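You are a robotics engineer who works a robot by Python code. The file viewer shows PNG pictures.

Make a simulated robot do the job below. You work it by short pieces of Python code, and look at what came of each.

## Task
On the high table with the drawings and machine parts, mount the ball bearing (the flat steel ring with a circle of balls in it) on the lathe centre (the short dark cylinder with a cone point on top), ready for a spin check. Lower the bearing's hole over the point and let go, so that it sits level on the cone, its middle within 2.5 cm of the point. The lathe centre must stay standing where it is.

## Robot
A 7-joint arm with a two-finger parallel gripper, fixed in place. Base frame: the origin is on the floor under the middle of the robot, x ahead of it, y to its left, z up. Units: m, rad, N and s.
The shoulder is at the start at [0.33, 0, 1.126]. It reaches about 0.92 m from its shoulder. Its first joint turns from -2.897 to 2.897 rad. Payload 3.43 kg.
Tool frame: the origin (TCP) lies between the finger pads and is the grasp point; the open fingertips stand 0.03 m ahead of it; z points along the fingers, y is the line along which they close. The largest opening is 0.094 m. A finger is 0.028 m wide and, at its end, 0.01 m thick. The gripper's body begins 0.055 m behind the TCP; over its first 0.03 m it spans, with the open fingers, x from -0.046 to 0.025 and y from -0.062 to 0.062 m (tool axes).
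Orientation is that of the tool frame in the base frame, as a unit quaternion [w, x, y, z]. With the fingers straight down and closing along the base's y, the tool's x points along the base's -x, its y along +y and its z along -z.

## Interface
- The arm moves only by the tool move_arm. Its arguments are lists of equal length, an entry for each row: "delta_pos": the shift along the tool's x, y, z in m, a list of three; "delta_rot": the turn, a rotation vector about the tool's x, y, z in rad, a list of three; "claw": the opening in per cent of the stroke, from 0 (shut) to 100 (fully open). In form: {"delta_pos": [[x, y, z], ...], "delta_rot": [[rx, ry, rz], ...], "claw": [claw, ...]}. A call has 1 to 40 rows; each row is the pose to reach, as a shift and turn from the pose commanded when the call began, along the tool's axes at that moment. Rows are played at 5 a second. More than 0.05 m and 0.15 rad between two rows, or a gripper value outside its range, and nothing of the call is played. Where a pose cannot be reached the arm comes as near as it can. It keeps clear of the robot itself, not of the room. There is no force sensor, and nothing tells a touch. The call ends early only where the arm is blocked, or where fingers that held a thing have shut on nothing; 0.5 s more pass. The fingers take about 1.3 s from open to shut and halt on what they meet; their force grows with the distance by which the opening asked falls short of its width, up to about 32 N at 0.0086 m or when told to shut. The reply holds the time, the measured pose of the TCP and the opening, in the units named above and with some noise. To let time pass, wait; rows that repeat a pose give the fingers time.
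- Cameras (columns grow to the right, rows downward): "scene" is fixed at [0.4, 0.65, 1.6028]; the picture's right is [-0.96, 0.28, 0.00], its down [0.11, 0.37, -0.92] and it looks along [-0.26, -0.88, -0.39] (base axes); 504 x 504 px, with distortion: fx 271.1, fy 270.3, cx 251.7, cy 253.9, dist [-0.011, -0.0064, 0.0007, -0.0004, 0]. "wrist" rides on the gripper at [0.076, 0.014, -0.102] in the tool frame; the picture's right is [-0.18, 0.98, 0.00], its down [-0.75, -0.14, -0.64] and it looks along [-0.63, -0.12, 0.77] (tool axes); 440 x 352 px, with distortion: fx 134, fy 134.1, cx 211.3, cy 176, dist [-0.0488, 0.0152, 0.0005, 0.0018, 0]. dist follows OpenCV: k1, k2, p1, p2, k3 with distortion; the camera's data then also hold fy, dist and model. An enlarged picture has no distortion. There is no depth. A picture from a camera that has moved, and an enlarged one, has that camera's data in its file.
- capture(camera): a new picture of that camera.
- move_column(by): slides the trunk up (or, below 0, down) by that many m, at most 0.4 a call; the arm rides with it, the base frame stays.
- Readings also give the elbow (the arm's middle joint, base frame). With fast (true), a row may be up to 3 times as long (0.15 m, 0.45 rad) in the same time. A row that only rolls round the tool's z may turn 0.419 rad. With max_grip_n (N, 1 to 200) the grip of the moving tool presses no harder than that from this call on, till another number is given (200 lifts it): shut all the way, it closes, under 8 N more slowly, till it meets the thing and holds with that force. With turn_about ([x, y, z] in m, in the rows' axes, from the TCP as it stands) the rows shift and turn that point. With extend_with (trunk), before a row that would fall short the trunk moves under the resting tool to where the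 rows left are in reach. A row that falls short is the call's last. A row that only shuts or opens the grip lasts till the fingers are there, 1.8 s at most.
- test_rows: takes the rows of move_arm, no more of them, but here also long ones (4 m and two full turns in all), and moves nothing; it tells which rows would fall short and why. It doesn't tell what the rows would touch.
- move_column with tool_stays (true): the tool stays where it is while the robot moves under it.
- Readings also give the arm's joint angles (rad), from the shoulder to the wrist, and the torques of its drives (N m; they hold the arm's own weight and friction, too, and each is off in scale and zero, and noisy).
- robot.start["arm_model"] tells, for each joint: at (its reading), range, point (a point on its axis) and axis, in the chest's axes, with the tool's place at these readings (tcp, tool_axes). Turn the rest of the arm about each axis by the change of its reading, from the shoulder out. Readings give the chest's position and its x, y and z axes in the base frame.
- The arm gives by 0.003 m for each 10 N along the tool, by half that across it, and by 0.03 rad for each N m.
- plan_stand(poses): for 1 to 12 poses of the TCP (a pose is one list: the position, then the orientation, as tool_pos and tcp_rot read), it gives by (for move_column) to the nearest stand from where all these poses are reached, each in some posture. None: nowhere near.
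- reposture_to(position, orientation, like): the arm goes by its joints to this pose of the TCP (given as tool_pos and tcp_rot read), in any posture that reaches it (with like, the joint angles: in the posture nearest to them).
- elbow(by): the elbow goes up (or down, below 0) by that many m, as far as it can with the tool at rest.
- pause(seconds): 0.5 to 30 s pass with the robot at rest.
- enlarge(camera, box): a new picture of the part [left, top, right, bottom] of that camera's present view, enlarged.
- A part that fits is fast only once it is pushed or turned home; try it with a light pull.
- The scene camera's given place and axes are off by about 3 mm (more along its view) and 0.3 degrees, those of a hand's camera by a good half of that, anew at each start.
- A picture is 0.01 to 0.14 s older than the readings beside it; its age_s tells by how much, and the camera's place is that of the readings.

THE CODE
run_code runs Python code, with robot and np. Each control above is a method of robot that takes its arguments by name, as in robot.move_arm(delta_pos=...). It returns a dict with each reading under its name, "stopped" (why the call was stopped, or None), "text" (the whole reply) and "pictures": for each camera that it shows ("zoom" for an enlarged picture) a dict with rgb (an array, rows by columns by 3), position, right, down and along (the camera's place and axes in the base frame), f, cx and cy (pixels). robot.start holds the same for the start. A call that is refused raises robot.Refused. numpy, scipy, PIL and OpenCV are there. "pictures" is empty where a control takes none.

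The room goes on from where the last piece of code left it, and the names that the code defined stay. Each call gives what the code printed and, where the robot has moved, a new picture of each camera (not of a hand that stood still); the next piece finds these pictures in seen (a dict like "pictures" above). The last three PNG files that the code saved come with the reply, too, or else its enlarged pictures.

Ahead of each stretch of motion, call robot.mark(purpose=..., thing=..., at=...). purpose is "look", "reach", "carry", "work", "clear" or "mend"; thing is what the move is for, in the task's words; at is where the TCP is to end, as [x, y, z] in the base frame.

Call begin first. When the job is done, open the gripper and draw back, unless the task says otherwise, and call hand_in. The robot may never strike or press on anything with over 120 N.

Request:
begin()

```text
The code runs in /workdir/runs/start0.
t: 0.0
tool_pos: [0.0738, -0.466, 1.2671]
tcp_rot: [0.001, 0.0, 1.0, 0.0]
width: 0.0944
joint angles: [1.419, 2.082, 1.197, 1.34, 1.11, 2.005, 0.18]
joint torques: [0.68, 28.81, -5.84, -2.83, 0.61, -0.11, -0.01]
elbow: [0.3433, -0.3174, 1.3204]
trunk travel left (down, up): [-0.321, 0.289]
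chest position: [0.3298, 0.0003, 1.1269]
chest axes: [[1.0, -0.0002, 0.0], [0.0002, 1.0, 0.0001], [0.0, -0.0001, 1.0]]
at 0 s; pictures: scene, wrist
```

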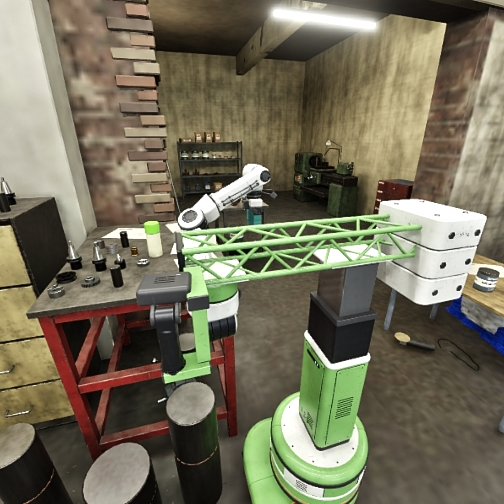

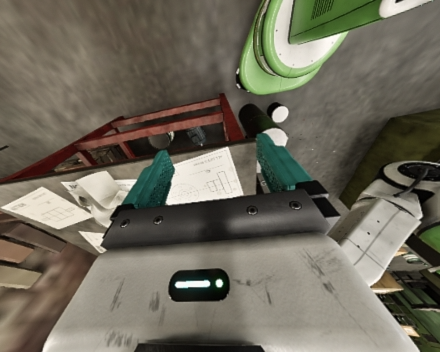

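```python
from PIL import Image
print(robot.start.keys())
print(robot.start['arm_model'])
for k,v in robot.start['pictures'].items():
    print(k,{a:b for a,b in v.items() if a!='rgb'})
r=robot.enlarge(camera='scene',box=[20,190,190,360])
z=r['pictures']['zoom'];print({a:b for a,b in z.items() if a!='rgb'}, z['rgb'].shape)
z1=z
Image.fromarray(z['rgb']).save('a.png')
r=robot.enlarge(camera='scene',box=[40,225,130,315])
z=r['pictures']['zoom'];print({a:b for a,b in z.items() if a!='rgb'}, z['rgb'].shape)
z2=z
Image.fromarray(z['rgb']).save('b.png')
```

```text
dict_keys(['stopped', 'text', 't', 'tool_pos', 'tcp_rot', 'width', 'joint angles', 'joint torques', 'elbow', 'trunk travel left (down, up)', 'chest position', 'chest axes', 'pictures', 'arm_model'])
{'at': [1.41948, 2.08165, 1.19799, 1.34024, 1.10985, 2.00538, 0.17994], 'range': [[-2.86234, 2.86234], [-1.15192, 2.16421], [-2.56563, 2.56563], [0.03491, 2.56563], [-2.86234, 2.86234], [-2.00713, 2.00713], [-3.00197, 3.00197]], 'point': [[-0.0001, 0.0001, 0.1002], [-0.0001, 0.0001, 0.0002], [0.0146, -0.0959, 0.0547], [0.0132, -0.3185, 0.1936], [-0.0679, -0.3673, 0.2531], [-0.256, -0.4672, 0.3472], [-0.256, -0.4672, 0.2772]], 'axis': [[0.0, -0.0001, -1.0], [-0.9886, -0.1507, 0.0], [0.1314, -0.8623, 0.4891], [-0.2914, -0.5052, -0.8124], [-0.8924, -0.1623, 0.421], [0.1789, -0.9839, 0.0], [0.0, 0.0, -1.0]], 'slides': [False, False, False, False, False, False, False], 'tcp': [-0.256, -0.4672, 0.1422], 'tool_axes': [[-1.0, 0.0001, 0.0], [0.0001, 1.0, 0.0], [0.0, 0.0, -1.0]]}
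scene {'position': array([0.4   , 0.65  , 1.6028]), 'right': array([-0.9606,  0.2781,  0.    ]), 'down': array([ 0.1082,  0.3738, -0.9212]), 'along': array([-0.2562, -0.8848, -0.3892]), 'f': 271.1, 'cx': 251.7, 'cy': 253.9, 'fy': 270.3, 'dist': array([-0.011 , -0.0064,  0.0007, -0.0004,  0.    ]), 'model': 'radial', 'age_s': 0.036}
wrist {'position': array([-0.0019, -0.4537,  1.3693]), 'right': array([0.1857, 0.9826, 0.    ]), 'down': array([ 0.7532, -0.1423,  0.6422]), 'along': array([ 0.631 , -0.1192, -0.7666]), 'f': 134.0, 'cx': 211.3, 'cy': 176.0, 'fy': 134.1, 'dist': array([-0.0488,  0.0152,  0.0005,  0.0018,  0.    ]), 'model': 'radial', 'age_s': 0.049}
{'position': array([0.4   , 0.65  , 1.6028]), 'right': array([-0.9606,  0.2781,  0.    ]), 'down': array([ 0.1082,  0.3738, -0.9212]), 'along': array([-0.2562, -0.8848, -0.3892]), 'f': 789.0, 'cx': 683.5, 'cy': 189.9, 'age_s': 0.036} (504, 504, 3)
{'position': array([0.4   , 0.65  , 1.6028]), 'right': array([-0.9606,  0.2781,  0.    ]), 'down': array([ 0.1082,  0.3738, -0.9212]), 'along': array([-0.2562, -0.8848, -0.3892]), 'f': 1489.8, 'cx': 1173.7, 'cy': 162.9, 'age_s': 0.036} (504, 504, 3)
at 0 s; pictures: a.png, b.png
```

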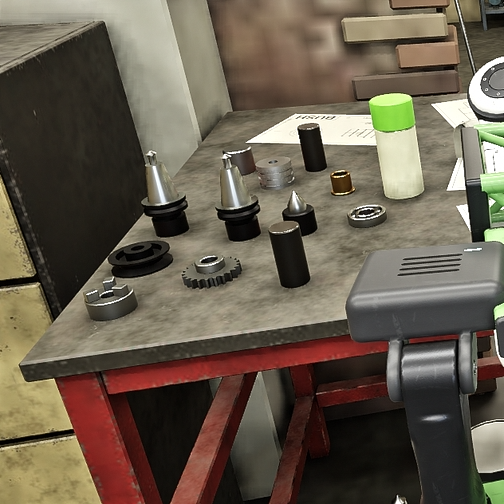

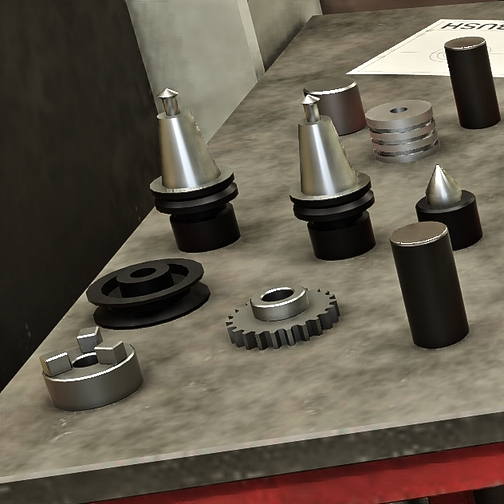

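```python
def zoom(cam,box,name):
    r=robot.enlarge(camera=cam,box=box)
    z=r['pictures']['zoom'];print({a:b for a,b in z.items() if a in('f','cx','cy')}, z['rgb'].shape)
    im=Image.fromarray(z['rgb']); im=im.resize((im.width*2,im.height*2),Image.LANCZOS); im.save(name)
    return z
z3=zoom('scene',[108,235,168,295],'a.png')
z4=zoom('scene',[20,260,264,504],'b.png')
z5=zoom('wrist',[0,70,260,278],'c.png')
```

```text
{'f': 2263.9, 'cx': 1203.3, 'cy': 159.2} (504, 504, 3)
{'f': 538.8, 'cx': 477.9, 'cy': -12.1} (504, 504, 3)
{'f': 217.8, 'cx': 356.7, 'cy': 179.0} (351, 440, 3)
at 0 s; pictures: a.png, b.png, c.png
```

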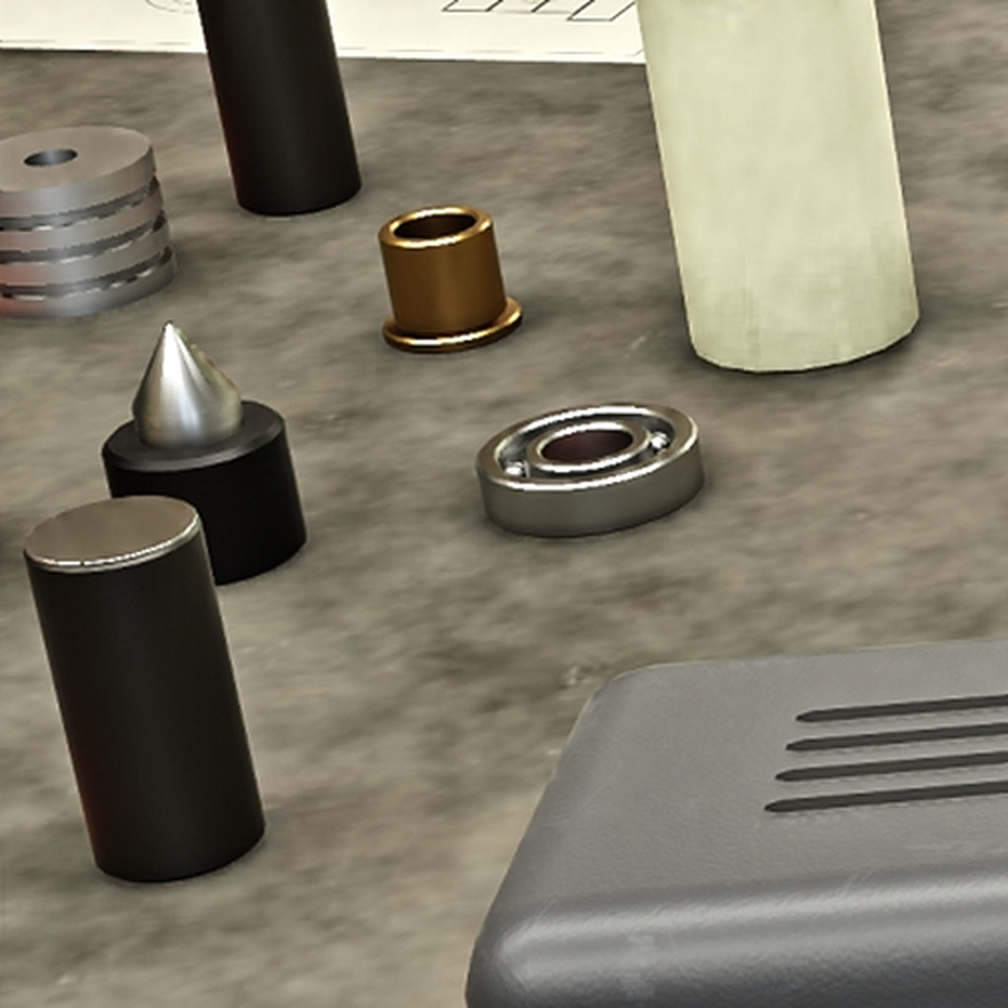

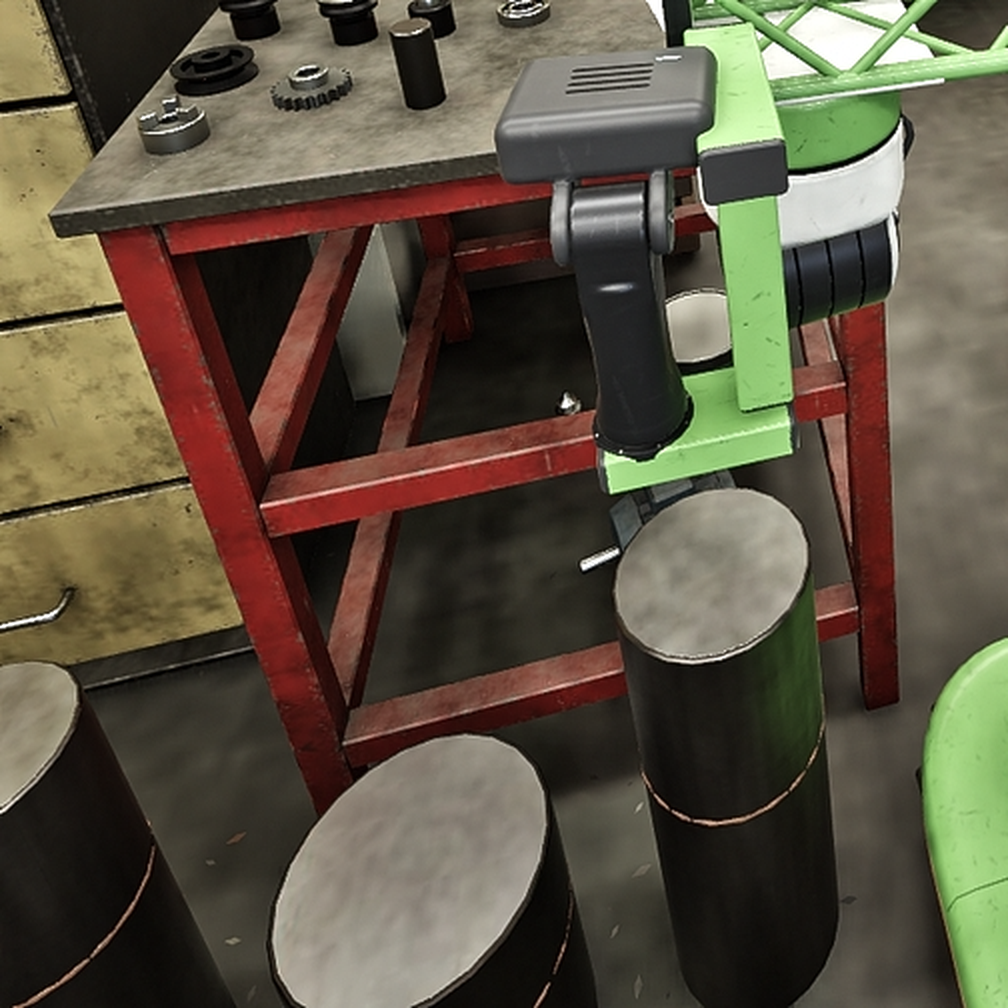

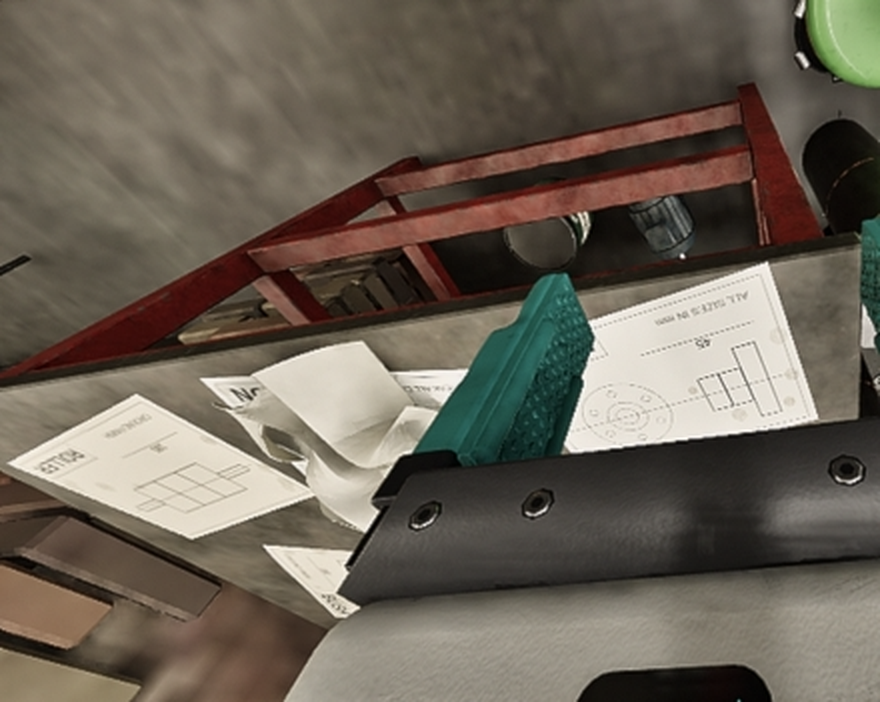

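```python
import cv2
from scipy.spatial.transform import Rotation as R
np.set_printoptions(precision=4,suppress=True)
def ray(c,u,v,s=1):
    u=(u+0.5)/s-0.5;v=(v+0.5)/s-0.5
    if 'dist' in c:
        K=np.array([[c['f'],0,c['cx']],[0,c['fy'],c['cy']],[0,0,1]])
        x,y=cv2.undistortPointsIter(np.array([[[u,v]]],float),K,np.array(c['dist']),None,None,(3,100,1e-9))[0,0]
    else:
        x=(u-c['cx'])/c['f'];y=(v-c['cy'])/c['f']
    d=x*np.array(c['right'])+y*np.array(c['down'])+np.array(c['along'])
    return np.array(c['position']),d/np.linalg.norm(d)
def onz(c,u,v,z,s=1):
    o,d=ray(c,u,v,s);return o+d*(z-o[2])/d[2]
def proj(c,P,s=1):
    P=np.atleast_2d(P)-c['position']
    X=np.stack([P@c['right'],P@c['down'],P@c['along']],1)
    if 'dist' in c:
        K=np.array([[c['f'],0,c['cx']],[0,c['fy'],c['cy']],[0,0,1]])
        uv=cv2.projectPoints(X,np.zeros(3),np.zeros(3),K,np.array(c['dist']))[0][:,0]
    else:
        uv=X[:,:2]/X[:,2:]*c['f']+[c['cx'],c['cy']]
    return (uv+0.5)*s-0.5
def tri(rs):
    A=np.zeros((3,3));b=np.zeros(3)
    for o,d in rs:
        M=np.eye(3)-np.outer(d,d);A+=M;b+=M@o
    p=np.linalg.solve(A,b)
    return p,[np.linalg.norm(np.cross(p-o,d)) for o,d in rs]
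print('feet',onz(z4,897,703,0,2),onz(z4,866,710,0,2),onz(z4,318,818,0,2))
print('wrist feet',onz(z5,752,84,0,2),onz(z5,738,87,0,2),onz(z5,415,157,0,2))
for h in (0.85,0.9,0.95,1.0,1.05):
    print(h,'corner',onz(z4,50,215,h,2),'edge',onz(z4,495,150,h,2),'legtop',onz(z4,100,233,h-.03,2),'wr',onz(z5,858,243,h,2),onz(z5,858,415,h,2),onz(z5,0,385,h,2))
    print('    bearing',onz(z3,594,490,h,2),'centre',onz(z3,210,540,h,2),'bottle',onz(z3,805,325,h,2))
```

```text
feet [ 0.1932 -0.3779  0.    ] [ 0.2391 -0.3807  0.    ] [ 0.9744 -0.4451  0.    ]
wrist feet [ 0.1999 -0.3877  0.    ] [ 0.1997 -0.4257  0.    ] [ 0.1978 -1.3904  0.    ]
0.85 corner [ 1.1305 -0.6645  0.85  ] edge [ 0.6414 -0.6711  0.85  ] legtop [ 1.0854 -0.6577  0.82  ] wr [ 0.2712 -0.3187  0.85  ] [ 0.5986 -0.3113  0.85  ] [ 0.264  -1.6944  0.85  ]
    bearing [ 0.6353 -1.0935  0.85  ] centre [ 0.7731 -1.0864  0.85  ] bottle [ 0.5617 -1.2447  0.85  ]
0.9 corner [ 1.082  -0.5772  0.9   ] edge [ 0.6254 -0.5833  0.9   ] legtop [ 1.0416 -0.5741  0.87  ] wr [ 0.2449 -0.3317  0.9   ] [ 0.5408 -0.325   0.9   ] [ 0.2384 -1.575   0.9   ]
    bearing [ 0.6197 -0.9777  0.9   ] centre [ 0.7484 -0.9711  0.9   ] bottle [ 0.5509 -1.1189  0.9   ]
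0.95 corner [ 1.0334 -0.4899  0.95  ] edge [ 0.6094 -0.4956  0.95  ] legtop [ 0.9978 -0.4906  0.92  ] wr [ 0.2186 -0.3447  0.95  ] [ 0.483  -0.3387  0.95  ] [ 0.2128 -1.4555  0.95  ]
    bearing [ 0.6041 -0.8619  0.95  ] centre [ 0.7236 -0.8558  0.95  ] bottle [ 0.5402 -0.993   0.95  ]
1.0 corner [ 0.9849 -0.4026  1.    ] edge [ 0.5933 -0.4079  1.    ] legtop [ 0.9541 -0.4071  0.97  ] wr [ 0.1923 -0.3577  1.    ] [ 0.4251 -0.3524  1.    ] [ 0.1872 -1.336   1.    ]
    bearing [ 0.5884 -0.7461  1.    ] centre [ 0.6988 -0.7404  1.    ] bottle [ 0.5294 -0.8672  1.    ]
1.05 corner [ 0.9364 -0.3153  1.05  ] edge [ 0.5773 -0.3201  1.05  ] legtop [ 0.9103 -0.3236  1.02  ] wr [ 0.166  -0.3707  1.05  ] [ 0.3673 -0.3661  1.05  ] [ 0.1616 -1.2166  1.05  ]
    bearing [ 0.5728 -0.6303  1.05  ] centre [ 0.674  -0.6251  1.05  ] bottle [ 0.5187 -0.7413  1.05  ]
at 0 s; pictures: none, as the robot has not moved
```

```python
z6=zoom('scene',[165,150,295,280],'a.png')
z7=zoom('scene',[110,200,210,300],'b.png')
H=1.025
for n,(u,v) in dict(bearing=(594,490),centre=(210,540),bottle=(805,325),bush=(453,326),roller=(178,842),roller2=(298,188)).items(): print(n,onz(z3,u,v,H,2))
B=onz(z3,805,325,H,2)
for h in (.14,.16,.18): print(h,proj(z1,B+[0,0,h]))
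```

```text
{'f': 1044.7, 'cx': 335.9, 'cy': 402.9} (504, 504, 3)
{'f': 1356.8, 'cx': 712.2, 'cy': 271.8} (504, 504, 3)
bearing [ 0.5806 -0.6882  1.025 ]
centre [ 0.6864 -0.6828  1.025 ]
bottle [ 0.5241 -0.8043  1.025 ]
bush [ 0.6345 -0.8354  1.025 ]
roller [ 0.6672 -0.4908  1.025 ]
roller2 [ 0.6998 -0.9837  1.025 ]
0.14 [[393.6508 119.6669]]
0.16 [[392.0592 109.0266]]
0.18 [[390.45    98.2687]]
at 0 s; pictures: a.png, b.png
```

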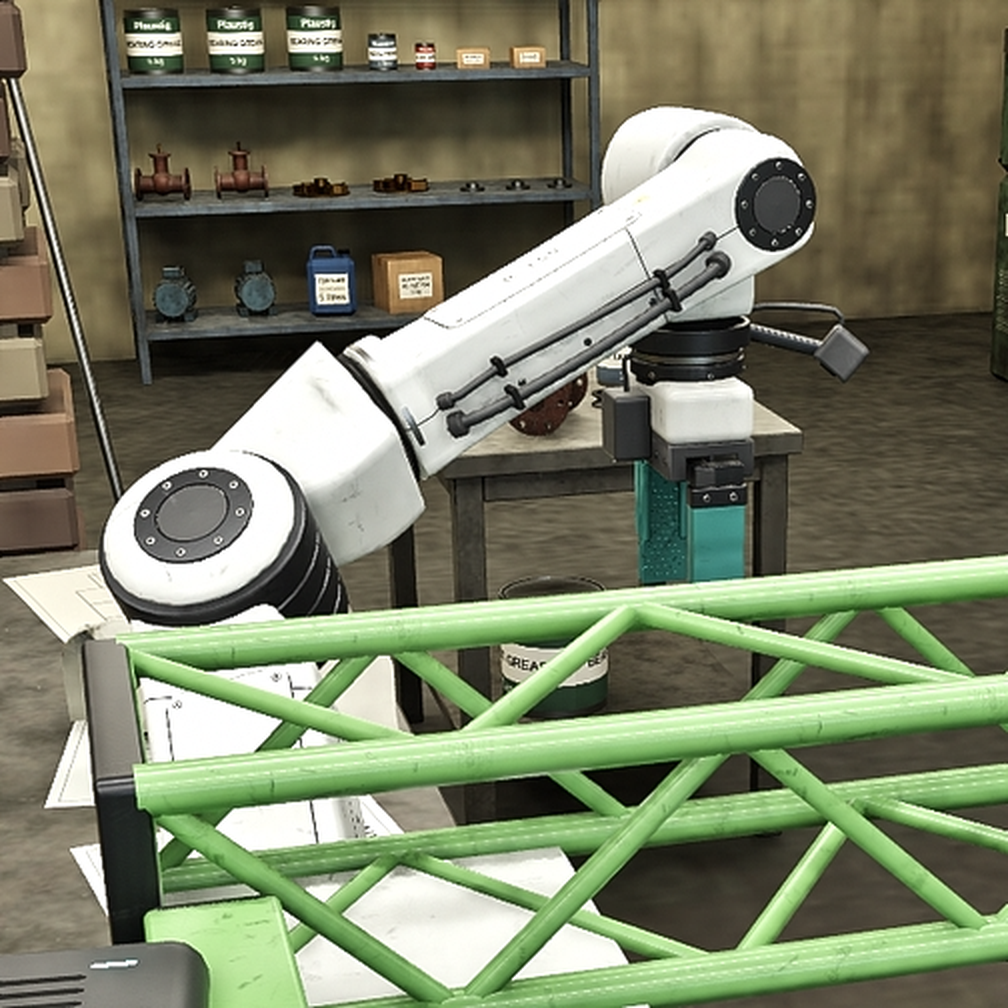

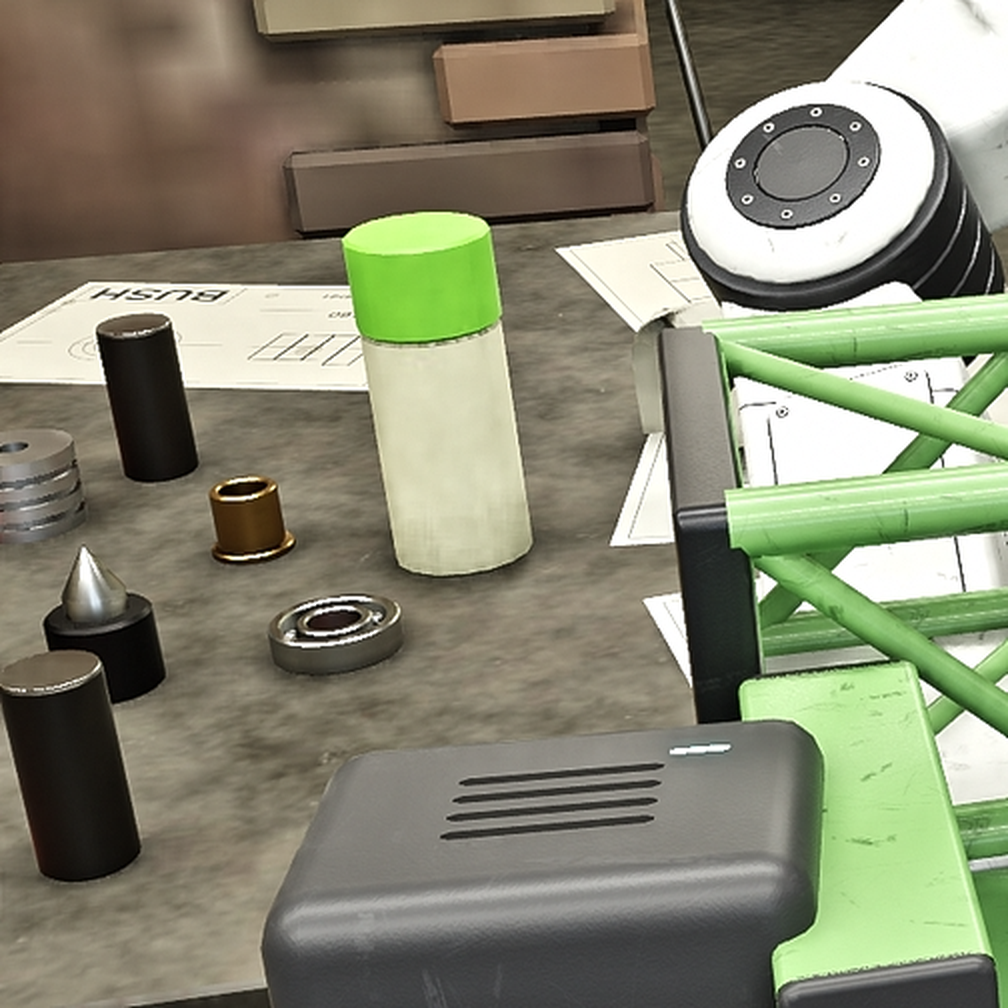

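```python
sb=zoom('scene',[130,248,158,276],'a.png')
sc=zoom('scene',[107,248,135,276],'b.png')
def q2R(q): return R.from_quat([q[1],q[2],q[3],q[0]])
def R2q(r): q=r.as_quat(); return [q[3],q[0],q[1],q[2]]
def ori(phi,th):
    phi,th=np.radians([phi,th]); r=np.array([np.cos(phi),np.sin(phi),0]);u=np.array([0,0,1.])
    z=np.sin(th)*r-np.cos(th)*u; x=np.cos(th)*r+np.sin(th)*u
    return R.from_matrix(np.stack([x,np.cross(z,x),z],1))
cmd=[np.array(robot.start['tool_pos']),q2R(robot.start['tcp_rot'])]
def rows(poses,claws):
    p0,R0=cmd
    return dict(delta_pos=[R0.inv().apply(p-p0).tolist() for p,_ in poses],delta_rot=[(R0.inv()*r).as_rotvec().tolist() for _,r in poses],claw=[float(c) for c in claws])
Bp=np.array([0.5806,-0.6882,H]);Cp=np.array([0.6864,-0.6828,H])
for phi,th in [(-75,0),(-75,20),(-75,25),(-75,30),(-75,35)]:
    Rg=ori(phi,th); off=Rg.apply([0,0,0.027])
    g=Bp+[0,0,.009]-off; c=Cp+[0,0,.009]-off
    ps=[(g+Rg.apply([0,0,-.04])+[0,0,.045],Rg),(g,Rg),(g+[0,0,.09],Rg),(c+[0,0,.1],Rg),(c+[0,0,.05],Rg)]
    print(phi,th,robot.test_rows(**rows(ps,[100]*5))['text'])
    print('   ',robot.plan_stand(poses=[list(p)+R2q(r) for p,r in ps])['text'])
```

```text
{'f': 4080.8, 'cx': 1874.9, 'cy': 129.4} (504, 504, 3)
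{'f': 4080.8, 'cx': 2223.9, 'cy': 130.0} (504, 504, 3)
-75 0 would fall short: row 1, 2, 3, 4, 5 (row 1: the arm is stretched; short by 0.089 m and 0.279 rad; no clear posture reaches the last pose from here; with extend_with the robot looks for a place from which the rows are in reach)
    by: None
-75 20 would fall short: row 4 (row 4: the arm is stretched; short by 0.028 m and 0.0 rad; another posture of the arm reaches the last pose; with extend_with the robot looks for a place from which the rows are in reach)
    by: None
-75 25 every row is in reach
    by: 0.2
-75 30 every row is in reach
    by: 0.2
-75 35 every row is in reach
    by: 0.1
at 0 s; pictures: scene, wrist, a.png, b.png
```

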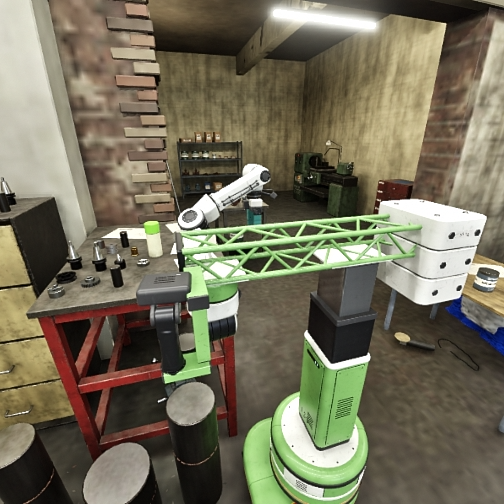

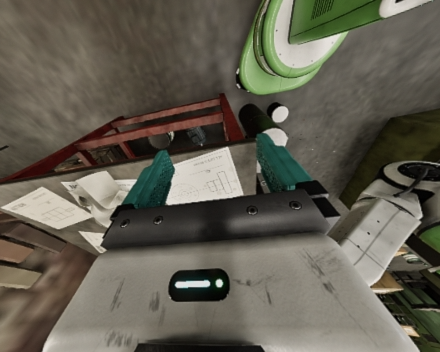

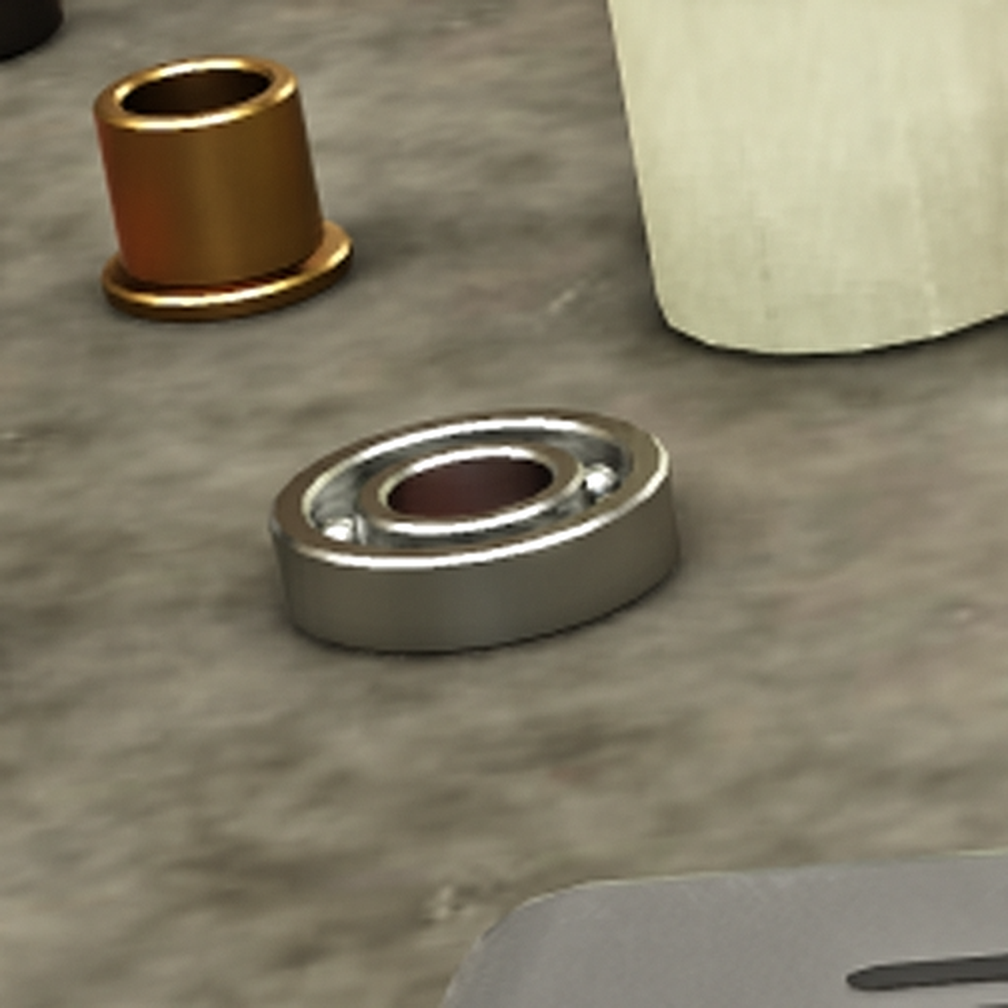

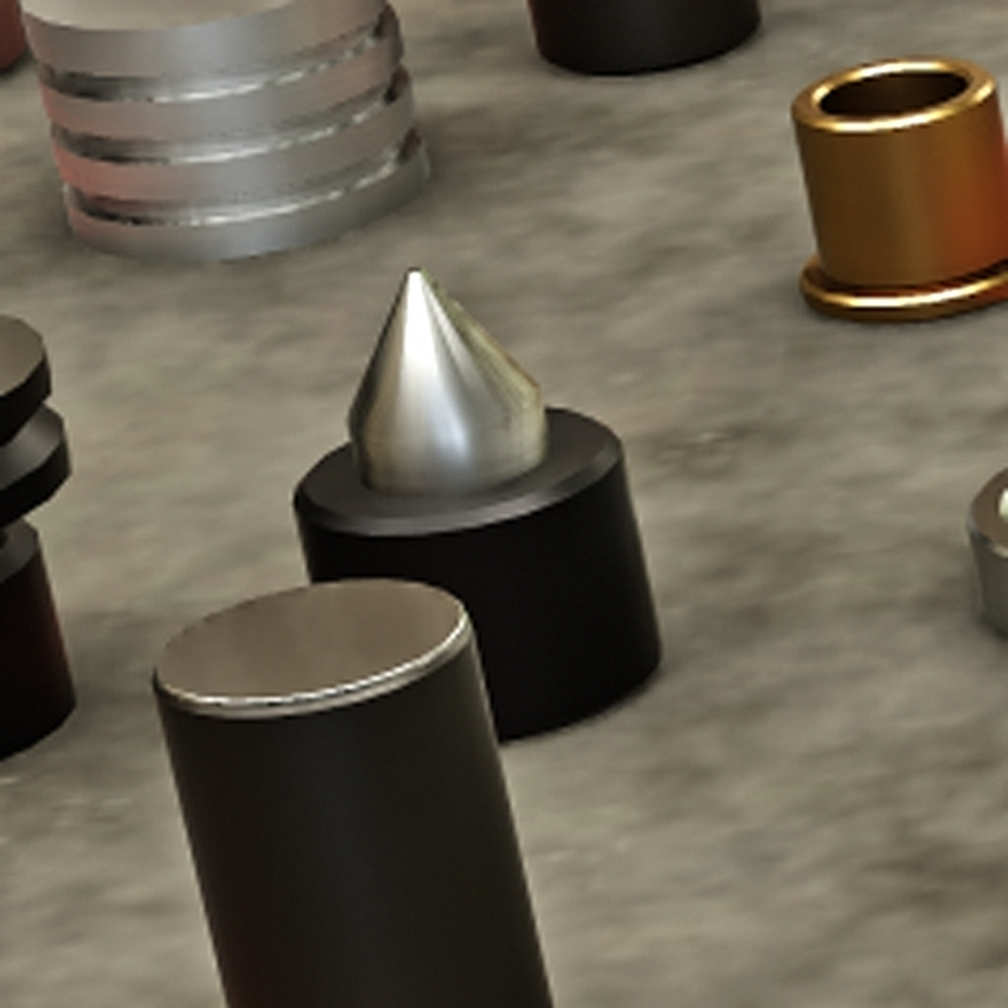

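```python
M=robot.start['arm_model']
def fk(q,chest):
    Rr=R.identity();t=np.zeros(3);pts=[];axs=[]
    for i in range(7):
        p=np.array(M['point'][i]);a=np.array(M['axis'][i]);a/=np.linalg.norm(a)
        pts.append(Rr.apply(p)+t+chest);axs.append(Rr.apply(a))
        Ri=R.from_rotvec(a*(q[i]-M['at'][i]))
        t=t+Rr.apply(p-Ri.apply(p));Rr=Rr*Ri
    return Rr.apply(M['tcp'])+t+chest,Rr*R.from_matrix(np.array(M['tool_axes']).T),np.array(pts),np.array(axs)
def ik(q,p,r,chest):
    q=np.array(q,float)
    for _ in range(60):
        P,Rr,pts,axs=fk(q,chest)
        e=np.r_[p-P,0.3*(r*Rr.inv()).as_rotvec()]
        if np.linalg.norm(e)<1e-5:break
        J=np.r_[np.cross(axs,P-pts).T,0.3*axs.T]
        q+=J.T@np.linalg.solve(J@J.T+1e-4*np.eye(6),e)
        q=np.clip(q,*np.array(M['range']).T)
    return q,np.linalg.norm(e)
from scipy.spatial.transform import Slerp
from math import comb
def bez(P,s):
    n=len(P)-1;return sum(comb(n,i)*s**i*(1-s)**(n-i)*np.array(P[i]) for i in range(n+1))
def ease(n): return (1-np.cos(np.pi*np.arange(1,n+1)/n))/2
Rg=ori(-75,30); off=Rg.apply([0,0,0.027])
g=Bp+[0,0,.009]-off
pre=g+Rg.apply([0,0,-.04])+[0,0,.055]
print(g,pre)
p0=cmd[0];sl=Slerp([0,1],R.concatenate([cmd[1],Rg]))
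path=[(bez([p0,[0.45,-0.54,1.25],pre],s),sl(s)) for s in ease(22)]
q=robot.start['joint angles'];ch=np.array(robot.start['chest position'])
c=Cp+[0,0,.009]-off
for p,r in path+[(g,Rg),(g+[0,0,.09],Rg),(c+[0,0,.1],Rg),(c+[0,0,.05],Rg)]:
    q,e=ik(q,p,r,ch);_,_,pts,_=fk(q,ch)
    print(p.round(3),q.round(2),round(e,4),'elb',pts[3].round(3),'wr',pts[5].round(3))
print(robot.test_rows(**rows(path,[100]*22))['text'])
```

```text
[ 0.5771 -0.6752  1.0574] [ 0.5719 -0.6558  1.147 ]
[ 0.078 -0.467  1.267] [1.4  2.08 1.2  1.36 1.11 2.   0.17] 0.0 elb [ 0.348 -0.318  1.32 ] wr [ 0.078 -0.466  1.472]
[ 0.089 -0.469  1.266] [1.37 2.08 1.19 1.39 1.1  1.99 0.15] 0.0 elb [ 0.36  -0.317  1.32 ] wr [ 0.09  -0.467  1.471]
[ 0.107 -0.473  1.265] [1.31 2.08 1.17 1.43 1.1  1.97 0.12] 0.0 elb [ 0.378 -0.315  1.319] wr [ 0.11  -0.468  1.47 ]
[ 0.132 -0.478  1.264] [1.23 2.07 1.15 1.47 1.1  1.95 0.09] 0.0 elb [ 0.402 -0.311  1.319] wr [ 0.137 -0.47   1.469]
[ 0.162 -0.485  1.262] [1.15 2.06 1.14 1.52 1.11 1.92 0.05] 0.0 elb [ 0.43  -0.305  1.317] wr [ 0.169 -0.472  1.466]
[ 0.196 -0.493  1.259] [1.05 2.05 1.12 1.57 1.12 1.89 0.02] 0.0 elb [ 0.459 -0.296  1.313] wr [ 0.206 -0.474  1.463]
[ 0.233 -0.502  1.255] [ 0.96  2.04  1.11  1.61  1.14  1.86 -0.02] 0.0 elb [ 0.488 -0.284  1.309] wr [ 0.245 -0.477  1.458]
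[ 0.272 -0.513  1.25 ] [ 0.87  2.02  1.1   1.64  1.18  1.83 -0.06] 0.0 elb [ 0.515 -0.272  1.303] wr [ 0.285 -0.48   1.452]
[ 0.311 -0.525  1.244] [ 0.79  2.    1.1   1.65  1.22  1.8  -0.1 ] 0.0 elb [ 0.539 -0.259  1.295] wr [ 0.325 -0.484  1.444]
[ 0.35  -0.537  1.237] [ 0.72  1.97  1.11  1.66  1.27  1.76 -0.15] 0.0 elb [ 0.559 -0.246  1.287] wr [ 0.363 -0.488  1.435]
[ 0.386 -0.55   1.229] [ 0.67  1.95  1.13  1.65  1.32  1.72 -0.2 ] 0.0 elb [ 0.575 -0.236  1.279] wr [ 0.398 -0.493  1.425]
[ 0.421 -0.564  1.22 ] [ 0.63  1.93  1.16  1.64  1.37  1.68 -0.25] 0.0 elb [ 0.587 -0.228  1.27 ] wr [ 0.43  -0.499  1.414]
[ 0.452 -0.578  1.21 ] [ 0.6   1.9   1.18  1.62  1.43  1.63 -0.31] 0.0 elb [ 0.596 -0.223  1.262] wr [ 0.457 -0.505  1.401]
[ 0.479 -0.592  1.2  ] [ 0.58  1.88  1.21  1.59  1.48  1.59 -0.38] 0.0 elb [ 0.603 -0.22   1.254] wr [ 0.48  -0.512  1.389]
[ 0.503 -0.605  1.19 ] [ 0.57  1.86  1.24  1.56  1.54  1.55 -0.44] 0.0 elb [ 0.606 -0.22   1.246] wr [ 0.499 -0.52   1.376]
[ 0.522 -0.617  1.18 ] [ 0.57  1.85  1.27  1.52  1.58  1.52 -0.51] 0.0 elb [ 0.608 -0.221  1.239] wr [ 0.513 -0.528  1.364]
[ 0.538 -0.628  1.171] [ 0.58  1.83  1.3   1.49  1.63  1.49 -0.57] 0.0 elb [ 0.608 -0.224  1.233] wr [ 0.525 -0.535  1.353]
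[ 0.551 -0.638  1.163] [ 0.58  1.82  1.32  1.46  1.66  1.47 -0.62] 0.0 elb [ 0.608 -0.227  1.227] wr [ 0.533 -0.542  1.343]
[ 0.56  -0.645  1.156] [ 0.59  1.81  1.33  1.44  1.69  1.45 -0.67] 0.0 elb [ 0.607 -0.23   1.223] wr [ 0.539 -0.548  1.335]
[ 0.567 -0.651  1.151] [ 0.6   1.8   1.35  1.42  1.71  1.43 -0.7 ] 0.0 elb [ 0.606 -0.233  1.22 ] wr [ 0.543 -0.553  1.329]
[ 0.571 -0.655  1.148] [ 0.61  1.8   1.35  1.41  1.73  1.43 -0.72] 0.0 elb [ 0.605 -0.234  1.218] wr [ 0.545 -0.556  1.326]
[ 0.572 -0.656  1.147] [ 0.61  1.79  1.36  1.4   1.73  1.42 -0.73] 0.0 elb [ 0.605 -0.235  1.217] wr [ 0.545 -0.557  1.325]
[ 0.577 -0.675  1.057] [ 0.62  1.67  1.46  1.41  1.84  1.31 -0.75] 0.0 elb [ 0.609 -0.244  1.168] wr [ 0.551 -0.576  1.235]
[ 0.577 -0.675  1.147] [ 0.67  1.8   1.38  1.28  1.73  1.41 -0.67] 0.0 elb [ 0.59  -0.251  1.218] wr [ 0.551 -0.576  1.325]
[ 0.683 -0.67   1.157] [ 0.68  1.81  1.36  0.96  1.68  1.39 -0.35] 0.0 elb [ 0.586 -0.253  1.221] wr [ 0.656 -0.571  1.335]
[ 0.683 -0.67   1.107] [ 0.62  1.73  1.39  1.08  1.72  1.32 -0.41] 0.0 elb [ 0.605 -0.243  1.193] wr [ 0.656 -0.571  1.285]
every row is in reach
at 0 s; pictures: scene, wrist
```

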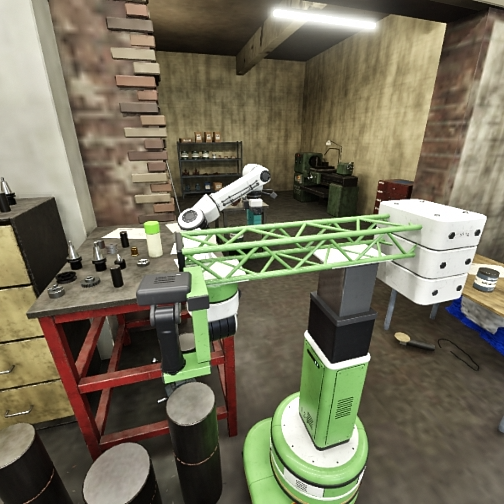

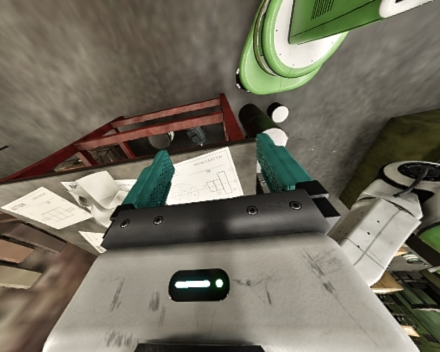

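```python
def go(poses,claws,**k):
    r=robot.move_arm(**rows(poses,claws),**k)
    cmd[0],cmd[1]=np.array(poses[-1][0]),poses[-1][1]
    print(r['text']);print('err',np.array(r['tool_pos'])-cmd[0],(q2R(r['tcp_rot'])*cmd[1].inv()).as_rotvec())
    return r
robot.mark(purpose='reach',thing='ball bearing',at=g.round(4).tolist())
r1=go(path,[100]*22)
w1=zoom('wrist',[70,50,350,274],'a.png')
```

```text
t: 4.8
tool_pos: [0.5732, -0.6561, 1.1464]
tcp_rot: [0.158, 0.765, -0.589, 0.205]
width: 0.0944
joint angles: [0.609, 1.789, 1.347, 1.398, 1.735, 1.428, -0.723]
joint torques: [1.02, 34.29, -7.15, -1.71, 0.87, -0.54, 0.02]
elbow: [0.6055, -0.2368, 1.2164]
joints allow a turn about the tool's z of: [3.665, -2.269]
trunk travel left (down, up): [-0.321, 0.289]
chest position: [0.3298, -0.0003, 1.126]
chest axes: [[1.0, 0.0, -0.0002], [0.0, 1.0, 0.0001], [0.0002, -0.0001, 1.0]]
err [ 0.0013 -0.0003 -0.0006] [-0.0003  0.0002 -0.0033]
{'f': 201.4, 'cx': 223.4, 'cy': 197.2} (351, 440, 3)
at 5 s; pictures: scene, wrist, a.png
```

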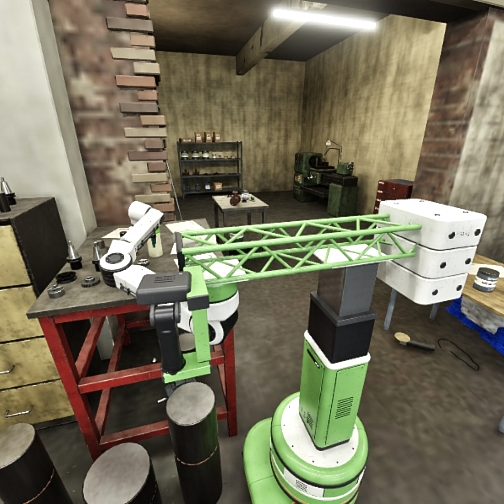

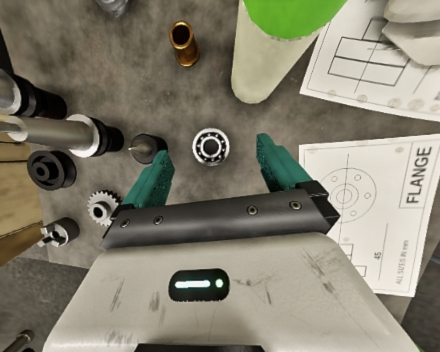

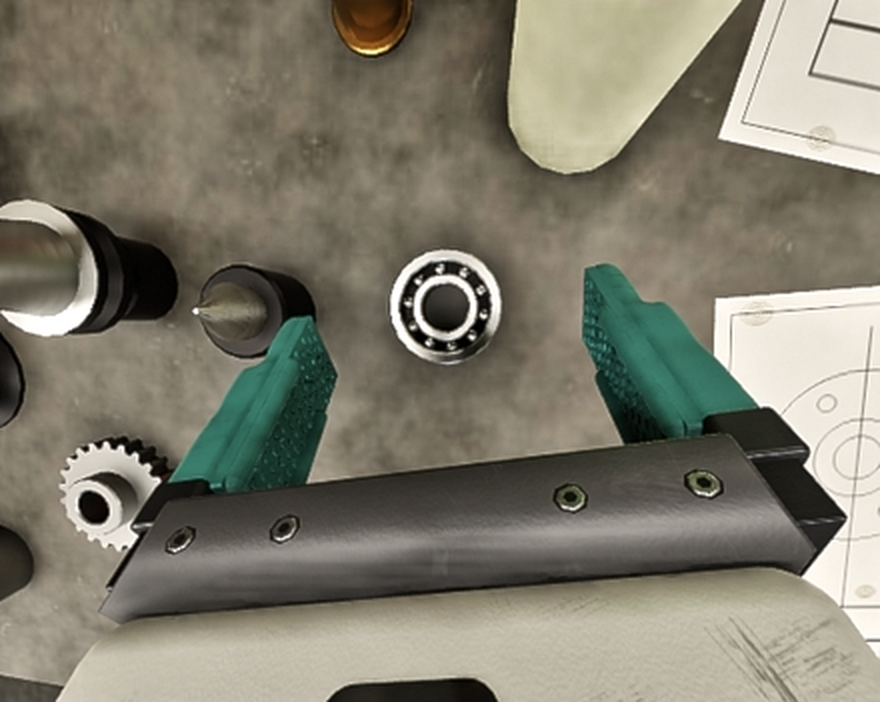

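```python
wb1=zoom('wrist',[176,119,246,175],'a.png')
wc1=zoom('wrist',[115,125,185,181],'b.png')
wf1=zoom('wrist',[140,110,300,210],'c.png')
for c_ in (wb1,wc1,wf1): print(c_['position'],c_['right'],c_['down'],c_['along'])
```

```text
{'f': 828.7, 'cx': 222.5, 'cy': 356.8} (351, 440, 3)
{'f': 806.8, 'cx': 598.5, 'cy': 318.3} (351, 440, 3)
{'f': 359.5, 'cx': 196.4, 'cy': 219.7} (351, 440, 3)
[ 0.5624 -0.6743  1.2725] [-0.9914 -0.0965 -0.0887] [-0.111   0.9778  0.1773] [ 0.0696  0.1856 -0.9801]
[ 0.5624 -0.6743  1.2725] [-0.9914 -0.0965 -0.0887] [-0.111   0.9778  0.1773] [ 0.0696  0.1856 -0.9801]
[ 0.5624 -0.6743  1.2725] [-0.9914 -0.0965 -0.0887] [-0.111   0.9778  0.1773] [ 0.0696  0.1856 -0.9801]
at 5 s; pictures: a.png, b.png, c.png
```

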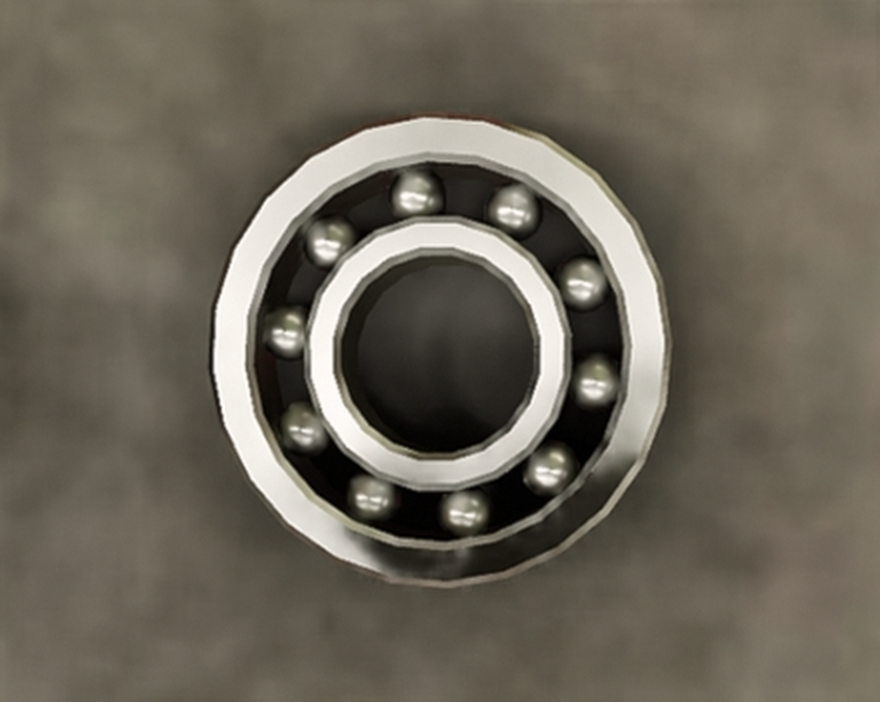

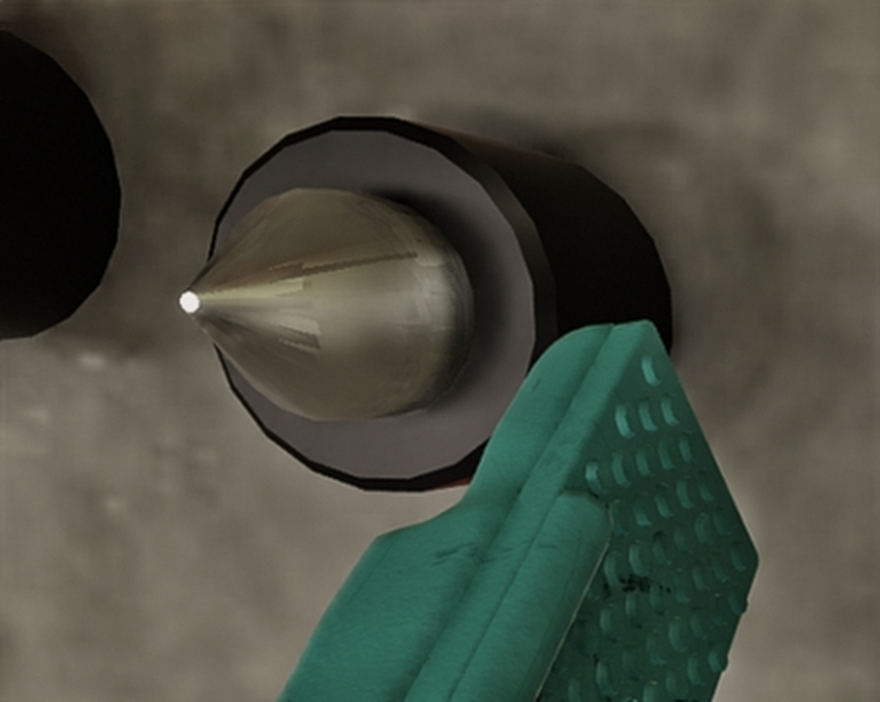

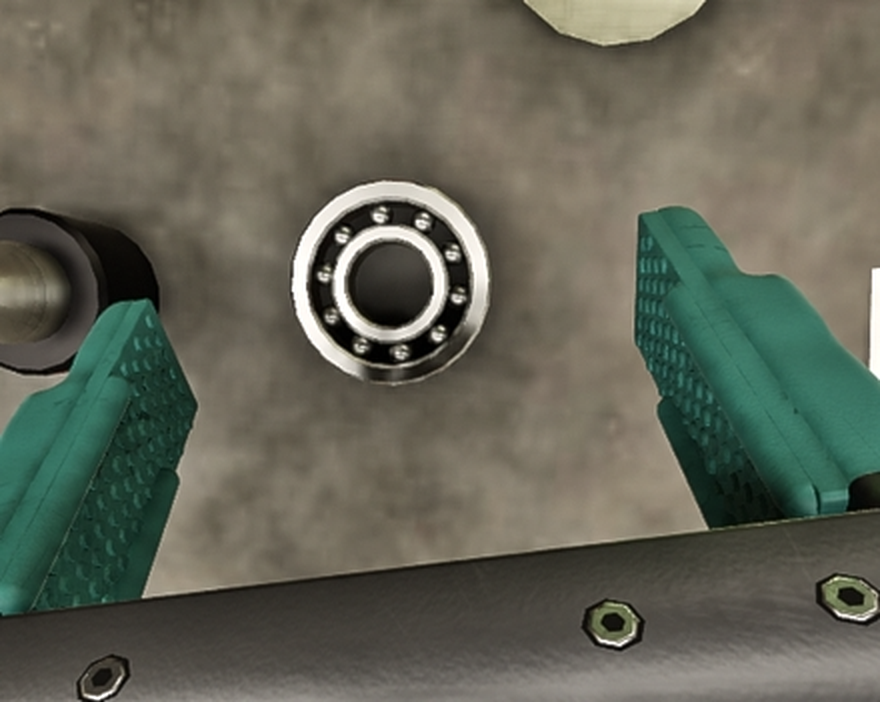

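```python
print('bearing',tri([ray(wb1,437,353,2),ray(sb,470,490,2)]))
print('tip',tri([ray(wc1,189,302,2),ray(sc,415,270,2)]))
pt=np.array(r1['tool_pos']);Rt=q2R(r1['tcp_rot'])
for (u,v),y in [((148,300),-.0472),((197,405),-.0472),((640,213),.0472),((635,338),.0472)]:
    o,d=ray(wf1,u,v,2);o=Rt.inv().apply(o-pt);d=Rt.inv().apply(d)
    print(o+d*(y-o[1])/d[1], o+d*(0.03-o[2])/d[2])
def circ(c,r,z,n=90):
    a=np.linspace(0,2*np.pi,n,endpoint=False);return np.stack([c[0]+r*np.cos(a),c[1]+r*np.sin(a),np.full(n,z)],1)
def over(cam,sets,name,s=2,crop=None):
    im=cv2.resize(cam['rgb'],None,fx=s,fy=s,interpolation=cv2.INTER_CUBIC)
    for P in sets:
        for u,v in proj(cam,P,s): cv2.circle(im,(int(round(u)),int(round(v))),1,(255,0,0),-1)
    im=Image.fromarray(im)
    if crop: im=im.crop(crop)
    im.save(name)
Bt=tri([ray(wb1,437,353,2),ray(sb,470,490,2)])[0]
Bs=onz(sb,470,490,Bt[2],2)
over(sb,[circ(Bs,.031,Bs[2]-.0008),circ(Bs,.031,Bs[2]-.0162),circ(Bs,.0128,Bs[2]-.0005)],'a.png',4,(480,740,1440,1380))
Bw=onz(wb1,437,353,Bt[2],2)
over(wb1,[circ(Bw,.031,Bw[2]-.0008),circ(Bw,.0128,Bw[2]-.0005)],'b.png',3)
wl1=zoom('wrist',[0,70,200,260],'c.png')
```

```text
bearing (array([ 0.5821, -0.6806,  1.0426]), [np.float64(0.002653840919288507), np.float64(0.002653840919288888)])
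tip (array([ 0.6844, -0.6666,  1.102 ]), [np.float64(0.0034263697232211282), np.float64(0.0034263697232211976)])
[ 0.0138 -0.0472  0.03  ] [ 0.0138 -0.0472  0.03  ]
[-0.0141 -0.0472  0.0306] [-0.0136 -0.0469  0.03  ]
[0.0213 0.0472 0.0145] [0.014  0.0515 0.03  ]
[-0.0037  0.0472  0.0149] [-0.0139  0.0513  0.03  ]
{'f': 237.4, 'cx': 410.1, 'cy': 196.1} (351, 440, 3)
at 5 s; pictures: a.png, b.png, c.png
```

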